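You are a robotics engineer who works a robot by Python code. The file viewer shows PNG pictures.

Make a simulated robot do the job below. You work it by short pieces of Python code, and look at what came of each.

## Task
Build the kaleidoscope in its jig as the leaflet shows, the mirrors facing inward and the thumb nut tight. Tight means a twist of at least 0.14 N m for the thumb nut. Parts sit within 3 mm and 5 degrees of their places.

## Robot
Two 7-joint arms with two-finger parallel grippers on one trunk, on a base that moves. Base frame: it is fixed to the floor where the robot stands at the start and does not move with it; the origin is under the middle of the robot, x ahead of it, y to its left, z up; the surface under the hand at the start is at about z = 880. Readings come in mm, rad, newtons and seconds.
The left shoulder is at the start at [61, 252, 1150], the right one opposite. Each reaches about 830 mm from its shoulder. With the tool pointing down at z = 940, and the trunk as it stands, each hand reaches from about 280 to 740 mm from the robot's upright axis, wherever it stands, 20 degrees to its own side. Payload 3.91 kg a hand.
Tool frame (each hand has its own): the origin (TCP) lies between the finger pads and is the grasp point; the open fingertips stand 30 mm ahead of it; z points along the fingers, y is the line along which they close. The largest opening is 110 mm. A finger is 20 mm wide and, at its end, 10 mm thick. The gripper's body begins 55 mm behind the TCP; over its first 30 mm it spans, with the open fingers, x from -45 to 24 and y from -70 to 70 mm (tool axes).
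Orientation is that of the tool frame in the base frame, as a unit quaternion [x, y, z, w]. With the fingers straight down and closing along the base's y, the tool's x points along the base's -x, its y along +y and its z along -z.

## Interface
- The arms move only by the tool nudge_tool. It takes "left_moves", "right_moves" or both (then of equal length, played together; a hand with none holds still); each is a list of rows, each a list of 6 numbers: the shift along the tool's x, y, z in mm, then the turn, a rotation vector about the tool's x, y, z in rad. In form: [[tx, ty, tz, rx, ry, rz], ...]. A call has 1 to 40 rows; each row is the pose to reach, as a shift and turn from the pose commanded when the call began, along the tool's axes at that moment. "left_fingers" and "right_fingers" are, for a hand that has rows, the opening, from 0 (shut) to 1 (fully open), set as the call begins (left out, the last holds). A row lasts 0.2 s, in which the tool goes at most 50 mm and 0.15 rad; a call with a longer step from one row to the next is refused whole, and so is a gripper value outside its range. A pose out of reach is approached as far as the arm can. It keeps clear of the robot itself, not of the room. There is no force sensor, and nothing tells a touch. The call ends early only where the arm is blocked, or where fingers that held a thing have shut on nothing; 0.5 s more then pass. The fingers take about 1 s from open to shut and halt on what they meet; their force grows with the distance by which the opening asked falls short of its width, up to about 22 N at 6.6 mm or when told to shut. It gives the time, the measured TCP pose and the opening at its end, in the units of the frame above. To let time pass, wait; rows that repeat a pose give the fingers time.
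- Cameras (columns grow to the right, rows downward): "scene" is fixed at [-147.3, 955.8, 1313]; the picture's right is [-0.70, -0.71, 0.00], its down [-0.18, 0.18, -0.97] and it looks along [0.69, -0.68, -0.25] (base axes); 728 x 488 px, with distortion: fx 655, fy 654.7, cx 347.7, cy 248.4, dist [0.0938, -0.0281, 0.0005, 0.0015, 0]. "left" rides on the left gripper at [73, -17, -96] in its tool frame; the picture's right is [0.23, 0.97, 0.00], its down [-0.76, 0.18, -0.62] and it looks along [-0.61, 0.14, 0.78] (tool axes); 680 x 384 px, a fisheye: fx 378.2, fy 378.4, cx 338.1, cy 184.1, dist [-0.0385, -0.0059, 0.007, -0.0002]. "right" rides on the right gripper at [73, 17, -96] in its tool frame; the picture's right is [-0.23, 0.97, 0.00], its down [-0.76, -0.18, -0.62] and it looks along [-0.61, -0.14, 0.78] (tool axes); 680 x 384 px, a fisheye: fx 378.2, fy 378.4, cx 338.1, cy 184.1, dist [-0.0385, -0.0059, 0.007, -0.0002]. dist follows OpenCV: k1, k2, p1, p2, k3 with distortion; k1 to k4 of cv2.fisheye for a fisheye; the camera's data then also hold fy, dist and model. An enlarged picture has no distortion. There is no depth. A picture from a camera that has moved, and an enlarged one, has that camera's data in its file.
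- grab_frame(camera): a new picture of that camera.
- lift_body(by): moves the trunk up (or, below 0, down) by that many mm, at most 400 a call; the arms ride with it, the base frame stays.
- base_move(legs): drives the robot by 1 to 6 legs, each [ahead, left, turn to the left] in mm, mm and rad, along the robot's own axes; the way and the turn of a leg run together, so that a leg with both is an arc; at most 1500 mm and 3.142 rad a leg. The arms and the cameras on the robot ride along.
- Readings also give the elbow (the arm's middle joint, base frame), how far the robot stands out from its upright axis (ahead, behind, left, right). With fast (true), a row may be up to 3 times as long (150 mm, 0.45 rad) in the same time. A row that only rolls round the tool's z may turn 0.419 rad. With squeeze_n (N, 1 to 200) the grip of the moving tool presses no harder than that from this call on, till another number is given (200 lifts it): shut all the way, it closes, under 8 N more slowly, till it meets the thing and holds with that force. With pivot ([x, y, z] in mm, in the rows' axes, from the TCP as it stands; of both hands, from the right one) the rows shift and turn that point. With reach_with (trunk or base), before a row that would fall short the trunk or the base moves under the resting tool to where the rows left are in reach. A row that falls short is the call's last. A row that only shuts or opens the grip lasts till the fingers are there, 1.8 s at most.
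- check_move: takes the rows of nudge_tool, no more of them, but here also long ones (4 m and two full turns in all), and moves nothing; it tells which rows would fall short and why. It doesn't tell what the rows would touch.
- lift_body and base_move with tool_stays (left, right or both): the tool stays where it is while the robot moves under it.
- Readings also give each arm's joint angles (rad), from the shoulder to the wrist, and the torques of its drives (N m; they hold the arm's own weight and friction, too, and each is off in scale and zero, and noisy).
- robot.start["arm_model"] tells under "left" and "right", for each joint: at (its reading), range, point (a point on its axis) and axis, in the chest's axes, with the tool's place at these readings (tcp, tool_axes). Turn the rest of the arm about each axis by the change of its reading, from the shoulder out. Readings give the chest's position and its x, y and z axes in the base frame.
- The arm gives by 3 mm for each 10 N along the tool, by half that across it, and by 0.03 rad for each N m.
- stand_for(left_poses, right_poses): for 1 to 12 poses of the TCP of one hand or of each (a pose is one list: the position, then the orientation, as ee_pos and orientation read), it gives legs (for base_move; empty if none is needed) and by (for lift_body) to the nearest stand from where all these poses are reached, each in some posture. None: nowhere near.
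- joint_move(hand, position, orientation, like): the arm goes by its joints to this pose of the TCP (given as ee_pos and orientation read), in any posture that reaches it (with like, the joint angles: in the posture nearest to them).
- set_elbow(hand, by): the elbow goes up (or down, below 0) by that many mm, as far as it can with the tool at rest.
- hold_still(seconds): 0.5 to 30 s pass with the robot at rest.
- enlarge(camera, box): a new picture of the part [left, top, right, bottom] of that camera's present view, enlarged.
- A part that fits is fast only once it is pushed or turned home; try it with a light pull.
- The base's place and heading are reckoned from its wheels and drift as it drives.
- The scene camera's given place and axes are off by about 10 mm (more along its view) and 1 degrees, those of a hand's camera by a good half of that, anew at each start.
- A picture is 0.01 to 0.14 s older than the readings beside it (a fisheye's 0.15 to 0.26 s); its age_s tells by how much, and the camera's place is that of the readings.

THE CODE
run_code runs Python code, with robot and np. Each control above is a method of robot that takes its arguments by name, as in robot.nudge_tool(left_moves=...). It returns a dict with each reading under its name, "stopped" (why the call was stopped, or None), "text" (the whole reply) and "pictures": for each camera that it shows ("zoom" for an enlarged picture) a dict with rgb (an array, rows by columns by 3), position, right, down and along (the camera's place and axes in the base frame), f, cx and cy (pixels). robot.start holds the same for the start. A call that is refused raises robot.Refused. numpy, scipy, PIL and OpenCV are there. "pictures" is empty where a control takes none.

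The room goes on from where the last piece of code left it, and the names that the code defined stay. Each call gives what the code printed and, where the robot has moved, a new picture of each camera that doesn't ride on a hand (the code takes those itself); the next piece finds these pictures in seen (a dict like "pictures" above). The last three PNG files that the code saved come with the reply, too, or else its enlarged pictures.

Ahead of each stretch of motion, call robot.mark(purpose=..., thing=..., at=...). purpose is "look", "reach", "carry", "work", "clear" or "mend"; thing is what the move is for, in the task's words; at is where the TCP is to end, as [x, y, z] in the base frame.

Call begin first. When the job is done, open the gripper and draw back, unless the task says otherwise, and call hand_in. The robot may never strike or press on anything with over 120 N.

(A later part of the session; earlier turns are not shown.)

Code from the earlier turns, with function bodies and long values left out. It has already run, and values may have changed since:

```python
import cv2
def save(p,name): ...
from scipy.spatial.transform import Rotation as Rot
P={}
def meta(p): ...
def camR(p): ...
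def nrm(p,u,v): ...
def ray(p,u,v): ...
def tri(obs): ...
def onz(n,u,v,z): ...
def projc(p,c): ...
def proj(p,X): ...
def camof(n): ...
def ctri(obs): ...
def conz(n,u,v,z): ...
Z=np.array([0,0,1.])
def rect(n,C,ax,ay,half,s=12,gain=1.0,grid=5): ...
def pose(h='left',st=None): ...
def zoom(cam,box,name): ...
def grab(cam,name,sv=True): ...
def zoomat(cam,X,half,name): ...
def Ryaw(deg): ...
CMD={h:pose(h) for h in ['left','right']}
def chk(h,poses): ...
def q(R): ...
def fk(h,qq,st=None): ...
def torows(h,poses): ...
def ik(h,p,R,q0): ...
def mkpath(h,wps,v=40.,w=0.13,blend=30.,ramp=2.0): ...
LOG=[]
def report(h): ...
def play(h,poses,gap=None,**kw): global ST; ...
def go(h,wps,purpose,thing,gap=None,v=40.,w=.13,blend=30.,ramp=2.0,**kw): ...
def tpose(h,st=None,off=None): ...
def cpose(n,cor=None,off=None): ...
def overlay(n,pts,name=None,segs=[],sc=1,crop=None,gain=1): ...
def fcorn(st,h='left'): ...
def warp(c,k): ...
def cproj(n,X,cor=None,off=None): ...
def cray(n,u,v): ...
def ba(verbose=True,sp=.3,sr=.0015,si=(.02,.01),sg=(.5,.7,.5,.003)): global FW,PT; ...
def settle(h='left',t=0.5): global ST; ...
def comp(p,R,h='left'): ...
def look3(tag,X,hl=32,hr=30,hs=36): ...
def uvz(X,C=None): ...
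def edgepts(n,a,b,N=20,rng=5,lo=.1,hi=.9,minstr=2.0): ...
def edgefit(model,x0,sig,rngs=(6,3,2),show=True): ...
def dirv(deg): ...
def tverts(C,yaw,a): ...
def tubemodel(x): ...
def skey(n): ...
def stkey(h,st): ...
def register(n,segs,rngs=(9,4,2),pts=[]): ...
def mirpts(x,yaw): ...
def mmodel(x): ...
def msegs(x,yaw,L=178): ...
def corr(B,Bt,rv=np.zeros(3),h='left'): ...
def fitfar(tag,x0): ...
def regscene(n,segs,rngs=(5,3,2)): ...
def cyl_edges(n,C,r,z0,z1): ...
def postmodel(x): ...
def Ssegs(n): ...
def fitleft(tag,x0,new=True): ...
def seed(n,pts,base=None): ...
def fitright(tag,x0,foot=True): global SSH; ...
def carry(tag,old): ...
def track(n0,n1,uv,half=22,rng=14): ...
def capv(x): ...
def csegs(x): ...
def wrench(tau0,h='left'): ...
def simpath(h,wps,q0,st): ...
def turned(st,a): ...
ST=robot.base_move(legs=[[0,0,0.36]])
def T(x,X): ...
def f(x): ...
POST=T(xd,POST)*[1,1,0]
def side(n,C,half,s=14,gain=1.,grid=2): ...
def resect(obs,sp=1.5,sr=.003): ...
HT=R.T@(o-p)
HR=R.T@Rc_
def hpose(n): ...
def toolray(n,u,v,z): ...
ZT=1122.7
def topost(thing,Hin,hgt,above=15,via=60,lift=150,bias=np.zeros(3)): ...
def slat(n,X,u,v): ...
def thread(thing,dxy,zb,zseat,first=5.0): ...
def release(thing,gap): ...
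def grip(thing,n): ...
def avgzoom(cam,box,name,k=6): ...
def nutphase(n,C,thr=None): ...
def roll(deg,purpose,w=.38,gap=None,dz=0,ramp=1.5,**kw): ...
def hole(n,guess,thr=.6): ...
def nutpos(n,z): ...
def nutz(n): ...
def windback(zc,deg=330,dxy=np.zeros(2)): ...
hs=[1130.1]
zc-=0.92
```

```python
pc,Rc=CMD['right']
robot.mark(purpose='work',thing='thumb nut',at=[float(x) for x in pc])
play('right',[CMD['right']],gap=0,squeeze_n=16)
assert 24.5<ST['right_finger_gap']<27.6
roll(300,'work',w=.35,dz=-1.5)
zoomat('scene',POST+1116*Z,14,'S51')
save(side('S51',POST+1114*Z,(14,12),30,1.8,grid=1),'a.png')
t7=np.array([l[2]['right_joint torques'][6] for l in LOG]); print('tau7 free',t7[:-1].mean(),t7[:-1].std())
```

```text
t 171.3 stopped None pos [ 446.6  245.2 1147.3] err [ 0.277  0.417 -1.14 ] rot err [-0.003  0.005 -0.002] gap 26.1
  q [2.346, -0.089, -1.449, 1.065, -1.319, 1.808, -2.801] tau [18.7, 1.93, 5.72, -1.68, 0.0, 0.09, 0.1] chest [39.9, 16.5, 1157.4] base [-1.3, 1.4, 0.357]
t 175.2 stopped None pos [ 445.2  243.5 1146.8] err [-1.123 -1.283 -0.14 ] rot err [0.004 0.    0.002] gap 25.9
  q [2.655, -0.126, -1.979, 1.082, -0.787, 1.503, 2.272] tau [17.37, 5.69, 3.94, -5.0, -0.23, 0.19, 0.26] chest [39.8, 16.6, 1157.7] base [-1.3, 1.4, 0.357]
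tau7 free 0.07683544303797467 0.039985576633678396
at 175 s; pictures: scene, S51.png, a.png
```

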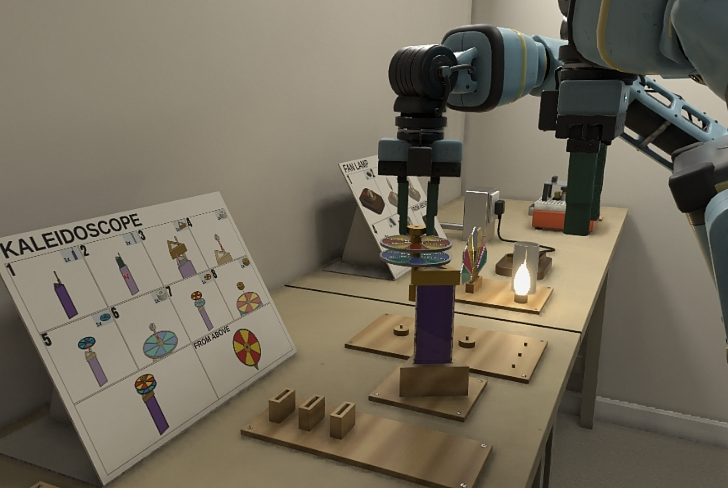

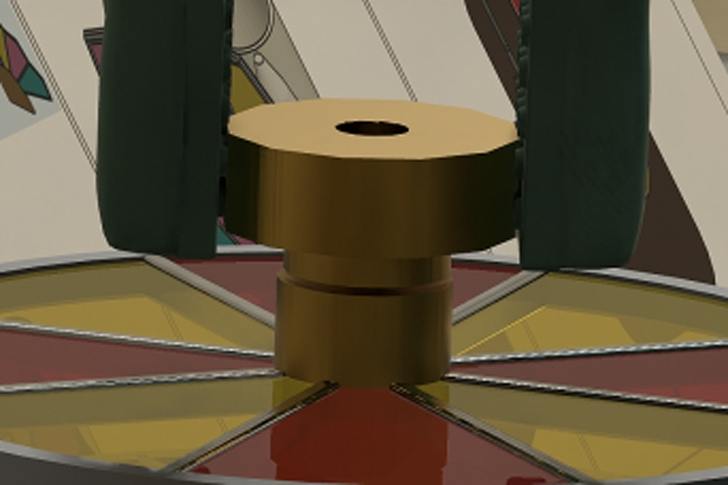

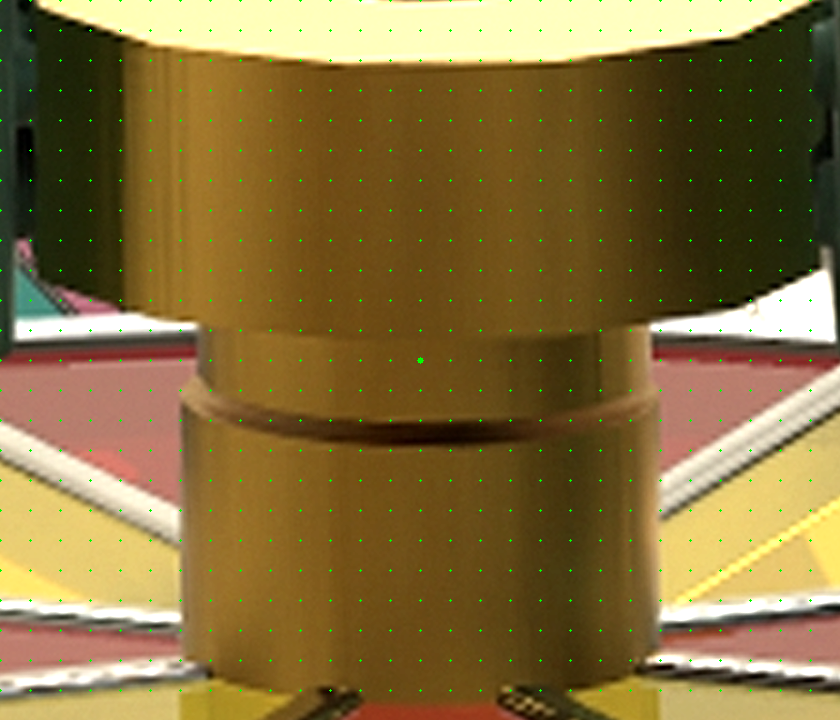

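```python
def tau7(n=3):
    global ST
    v=[]
    for i in range(n):
        ST=robot.hold_still(seconds=.5); v.append(ST['right_joint torques'][6])
    print('tau7',v,'net',np.mean(v)-0.077,'gap',ST['right_finger_gap'],'q7',ST['right_joint angles'][6]); return np.mean(v)-0.077
tau7(3)
def nutang(n,z=20.5):
    c=nutpos(n,z); im=cv2.GaussianBlur(P[n]['rgb'].astype(np.float32),(0,0),1.0); best=(-1,)
    for a in np.arange(-15,15,.25):
        sc=0
        for k in range(12):
            th=np.radians(a+30*k); nv=np.array([np.cos(th),np.sin(th)]); tv=np.array([-nv[1],nv[0]]); s=np.linspace(-3.3,3.3,9)
            X=np.vstack([np.c_[c+r*nv+s[:,None]*tv,np.full(9,z)] for r in (13.1,13.35)])
            uv=projc(P[n],(X-HT)@HR).astype(np.float32); g=cv2.remap(im,uv[None,:,0],uv[None,:,1],cv2.INTER_LINEAR)[0]
            sc+=np.sqrt(np.linalg.norm(g[:9]-g[9:],axis=1)).sum()
        if sc>best[0]: best=(sc,a)
    return best[1]
zoom('right',[255,50,435,220],'R52')
print([(n,nutang(n)) for n in ['R42','R45','R46','R47','R48','R50','R52']])
zoomat('scene',POST+1060*Z,70,'S52');
```

```text
tau7 [0.14, 0.15, 0.19] net 0.083 gap 25.8 q7 2.271
[('R42', np.float64(-0.25)), ('R45', np.float64(-1.0)), ('R46', np.float64(-0.25)), ('R47', np.float64(0.75)), ('R48', np.float64(-7.0)), ('R50', np.float64(-9.0)), ('R52', np.float64(13.75))]
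at 177 s; pictures: scene, R52.png, S52.png
```

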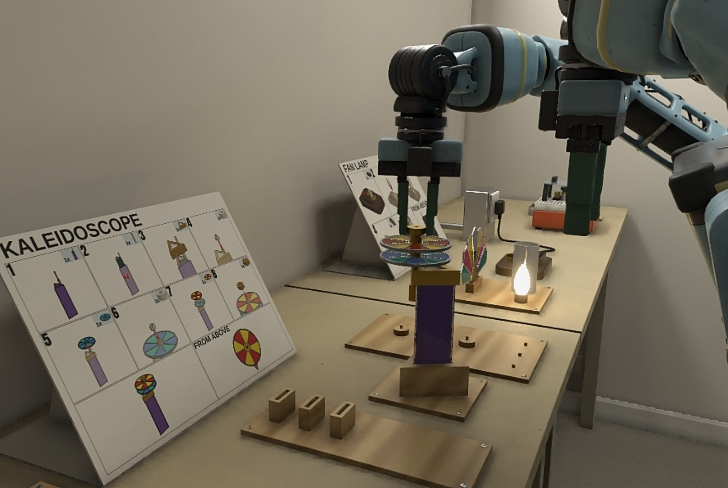

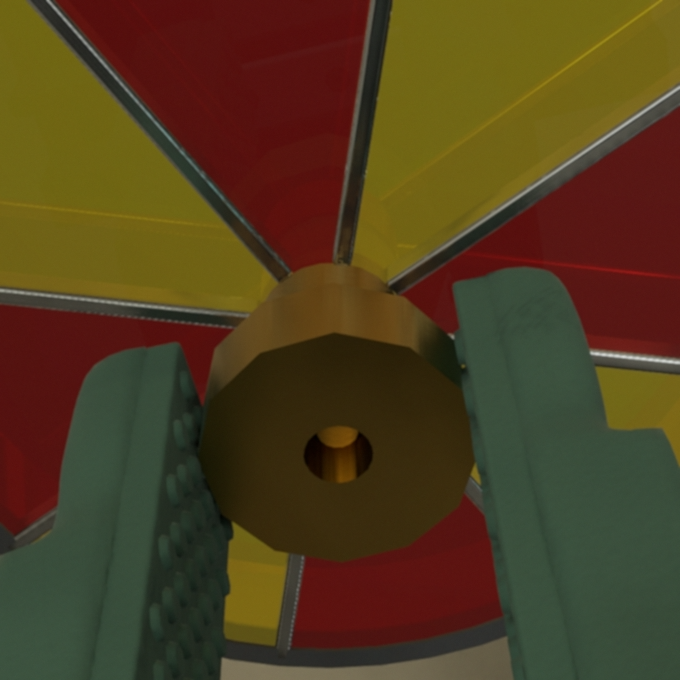

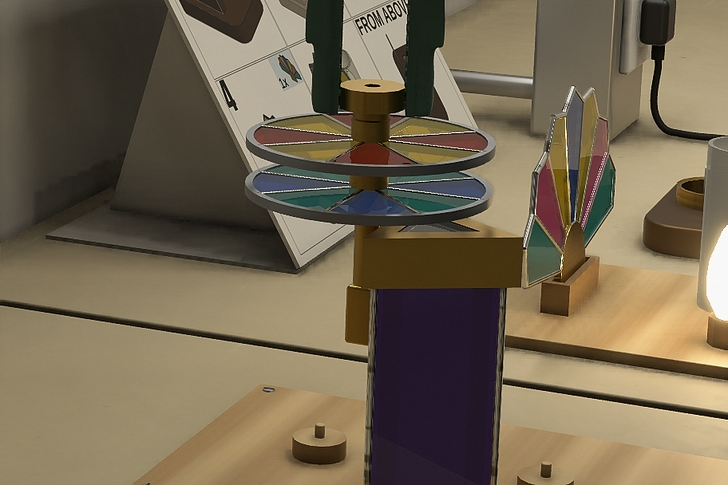

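```python
robot.mark(purpose='work',thing='thumb nut',at=[float(x) for x in CMD['right'][0]])
roll(32,'work',w=.11,gap=0,squeeze_n=200,ramp=1.5)
tau7(3)
zoom('right',[255,50,435,220],'R53'); print(nutang('R53'),nutpos('R52',20.5),nutpos('R53',20.5))
zoomat('scene',POST+1116*Z,14,'S53')
save(side('S53',POST+1114*Z,(14,12),30,1.8,grid=1),'a.png')
```

```text
t 178.8 stopped None pos [ 447.1  244.7 1146.1] err [ 0.777 -0.083 -0.84 ] rot err [ 0.002 -0.001  0.005] gap 25.0
  q [2.698, -0.15, -2.063, 1.075, -0.696, 1.47, 2.784] tau [17.8, 5.58, 4.41, -6.81, -0.11, 0.08, 0.03] chest [40.0, 16.5, 1157.7] base [-1.3, 1.4, 0.357]
tau7 [0.05, 0.02, 0.05] net -0.037 gap 25.0 q7 2.784
7.5 [-0.2 -0.1] [-1.2 -0.3]
at 180 s; pictures: scene, R53.png, S53.png, a.png
```

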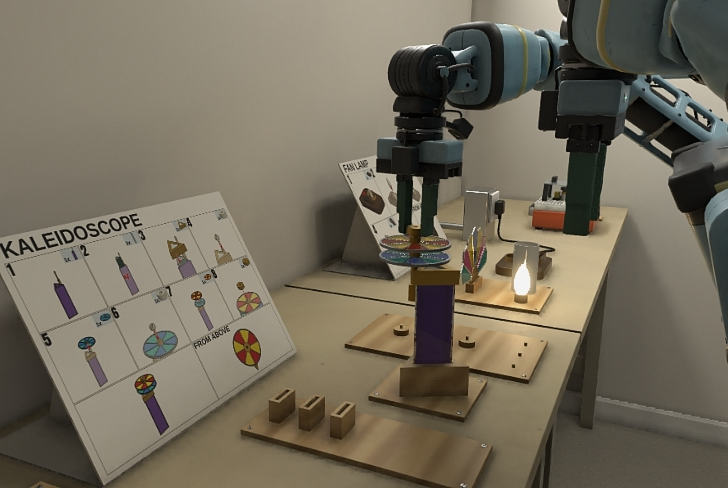

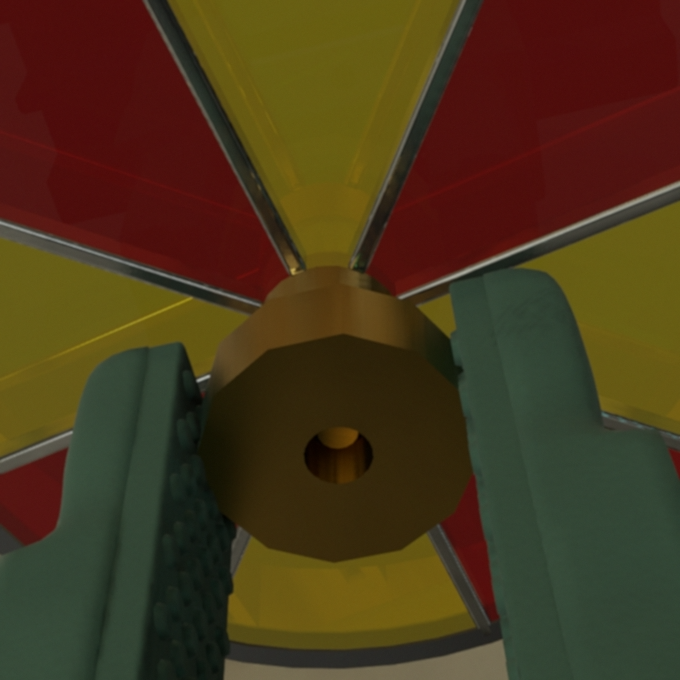

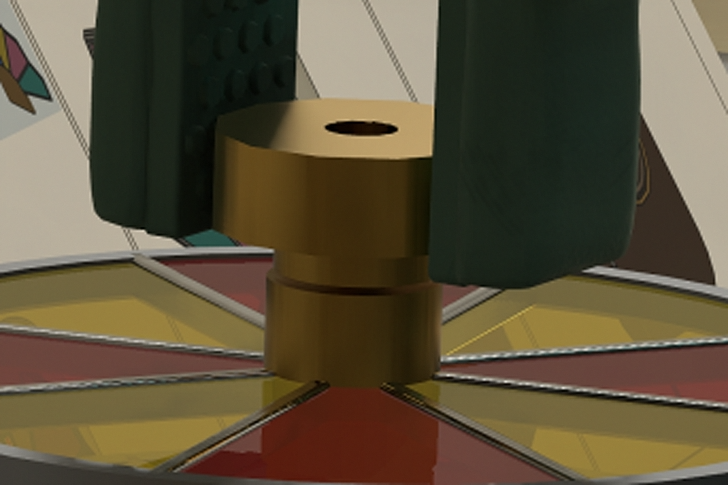

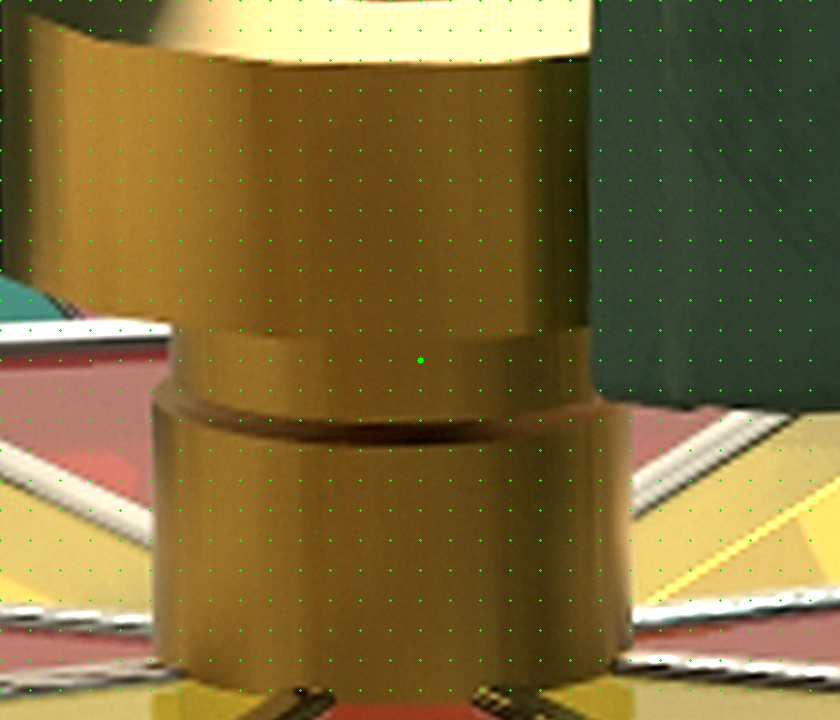

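```python
roll(10,'work',w=.045,ramp=1.5)
tau7(3)
zoom('right',[255,50,435,220],'R54')
zoomat('scene',POST+1116*Z,14,'S54')
save(np.vstack([side(n,POST+1124*Z,(16,5),30,1.2,grid=1) for n in ['S51','S53','S54']]),'a.png')
```

```text
t 181.8 stopped None pos [ 446.6  244.5 1146.5] err [ 0.277 -0.283 -0.44 ] rot err [-0.001  0.004  0.012] gap 24.5
  q [2.714, -0.159, -2.087, 1.075, -0.665, 1.461, 2.939] tau [18.73, 5.81, 3.64, -7.16, 0.0, -0.03, 0.39] chest [40.0, 16.5, 1157.7] base [-1.3, 1.4, 0.357]
tau7 [0.42, 0.43, 0.39] net 0.3363333333333333 gap 24.5 q7 2.941
at 183 s; pictures: scene, R54.png, S54.png, a.png
```

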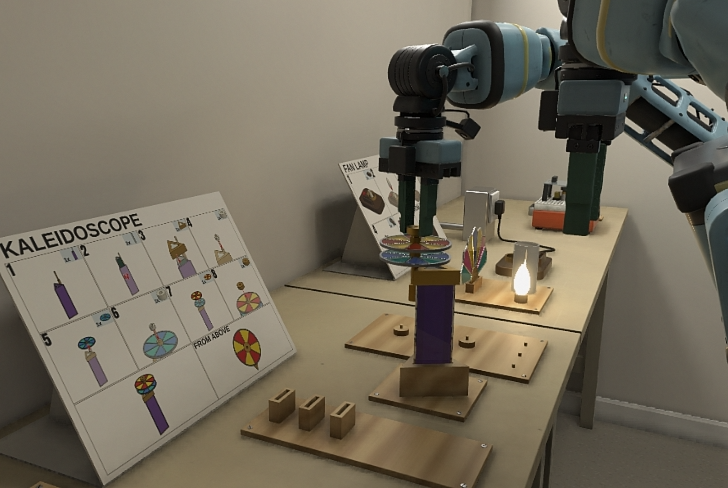

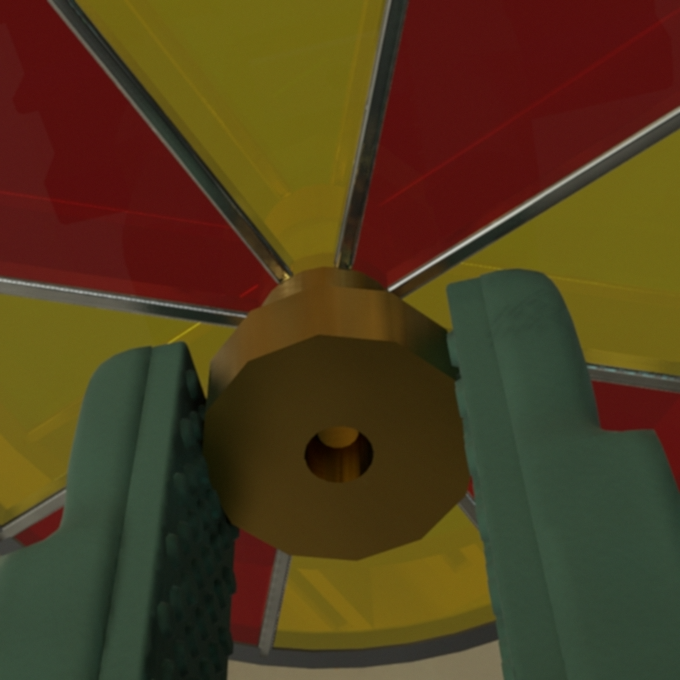

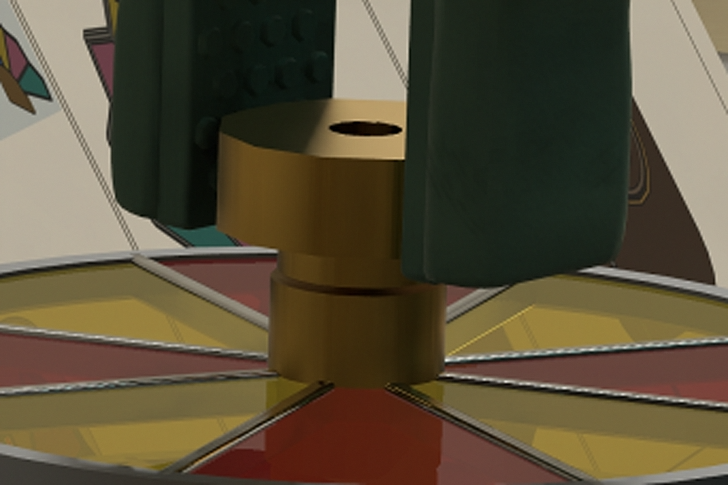

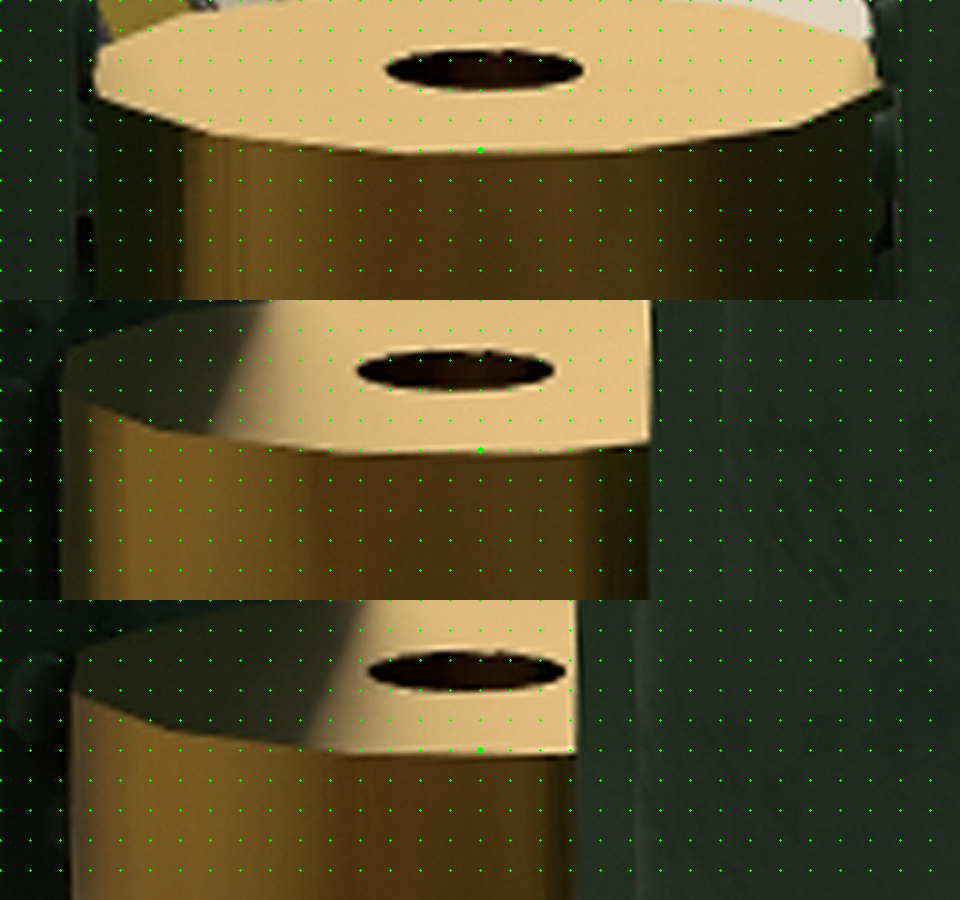

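```python
release('thumb nut',42)
pc,Rc=CMD['right']; un=lambda d: Rc@Rot.from_rotvec([0,0,-np.radians(d)]).as_matrix()
go('right',[(pc+55*Z,un(8)),(np.array([370,90,1240.]),un(60))],'clear','thumb nut',gap=80,blend=25)
settle('right')
zoomat('scene',POST+1095*Z,34,'S55'); zoom('scene',[230,200,570,488],'S55w'); zoom('left',[10,20,330,260],'L55');
```

```text
t 184.4 stopped None pos [ 446.9  244.6 1145.9] err [ 0.577 -0.183 -1.04 ] rot err [0.    0.003 0.001] gap 42.5
  q [2.712, -0.161, -2.091, 1.073, -0.665, 1.459, 2.948] tau [16.67, 5.01, 3.9, -5.75, -0.02, 0.03, 0.07] chest [39.9, 16.5, 1157.7] base [-1.3, 1.4, 0.357]
t 187.0 stopped None pos [ 369.1   89.2 1240.4] err [-0.9 -0.8  0.4] rot err [0.003 0.003 0.004] gap 80.6
  q [2.768, 0.351, -1.607, 1.689, -0.838, 1.7, 2.286] tau [13.81, 0.08, 5.66, -4.9, 0.0, 0.13, 0.03] chest [40.0, 16.5, 1157.6] base [-1.3, 1.4, 0.357]
t 187.5 stopped None pos [ 369.2   89.4 1240.5] err [-0.8 -0.6  0.5] rot err [0.001 0.004 0.002] gap 80.6
  q [2.768, 0.349, -1.609, 1.686, -0.836, 1.7, 2.288] tau [13.72, 0.05, 5.61, -4.84, -0.05, 0.05, 0.12] chest [39.9, 16.5, 1157.6] base [-1.3, 1.4, 0.357]
at 188 s; pictures: scene, S55.png, S55w.png, L55.png
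```

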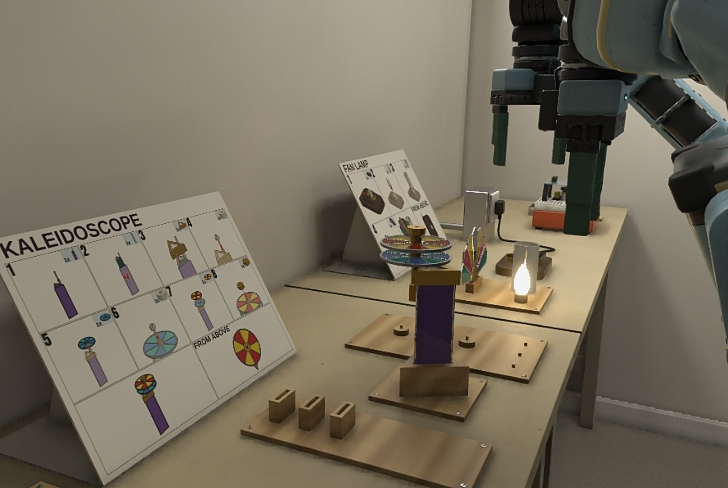

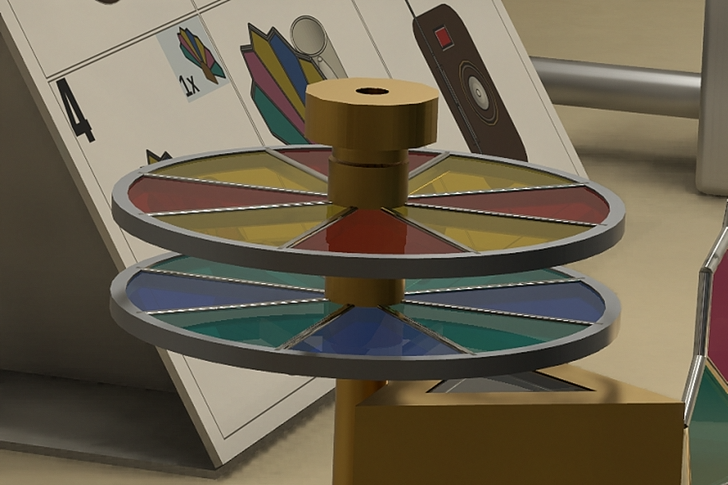

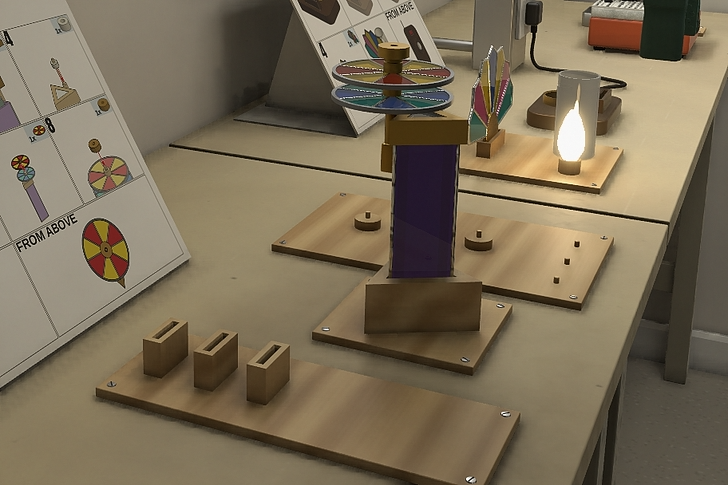

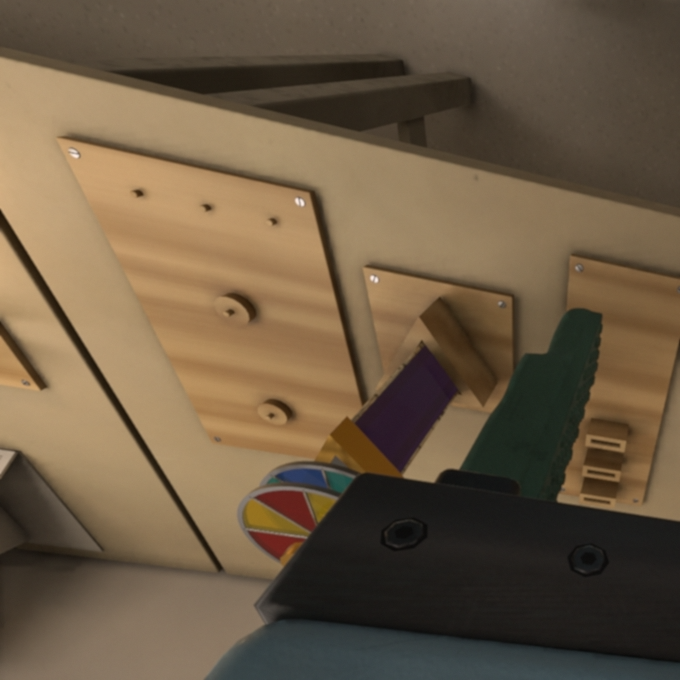

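Request:
hand_in()

```text
Handed in.
```

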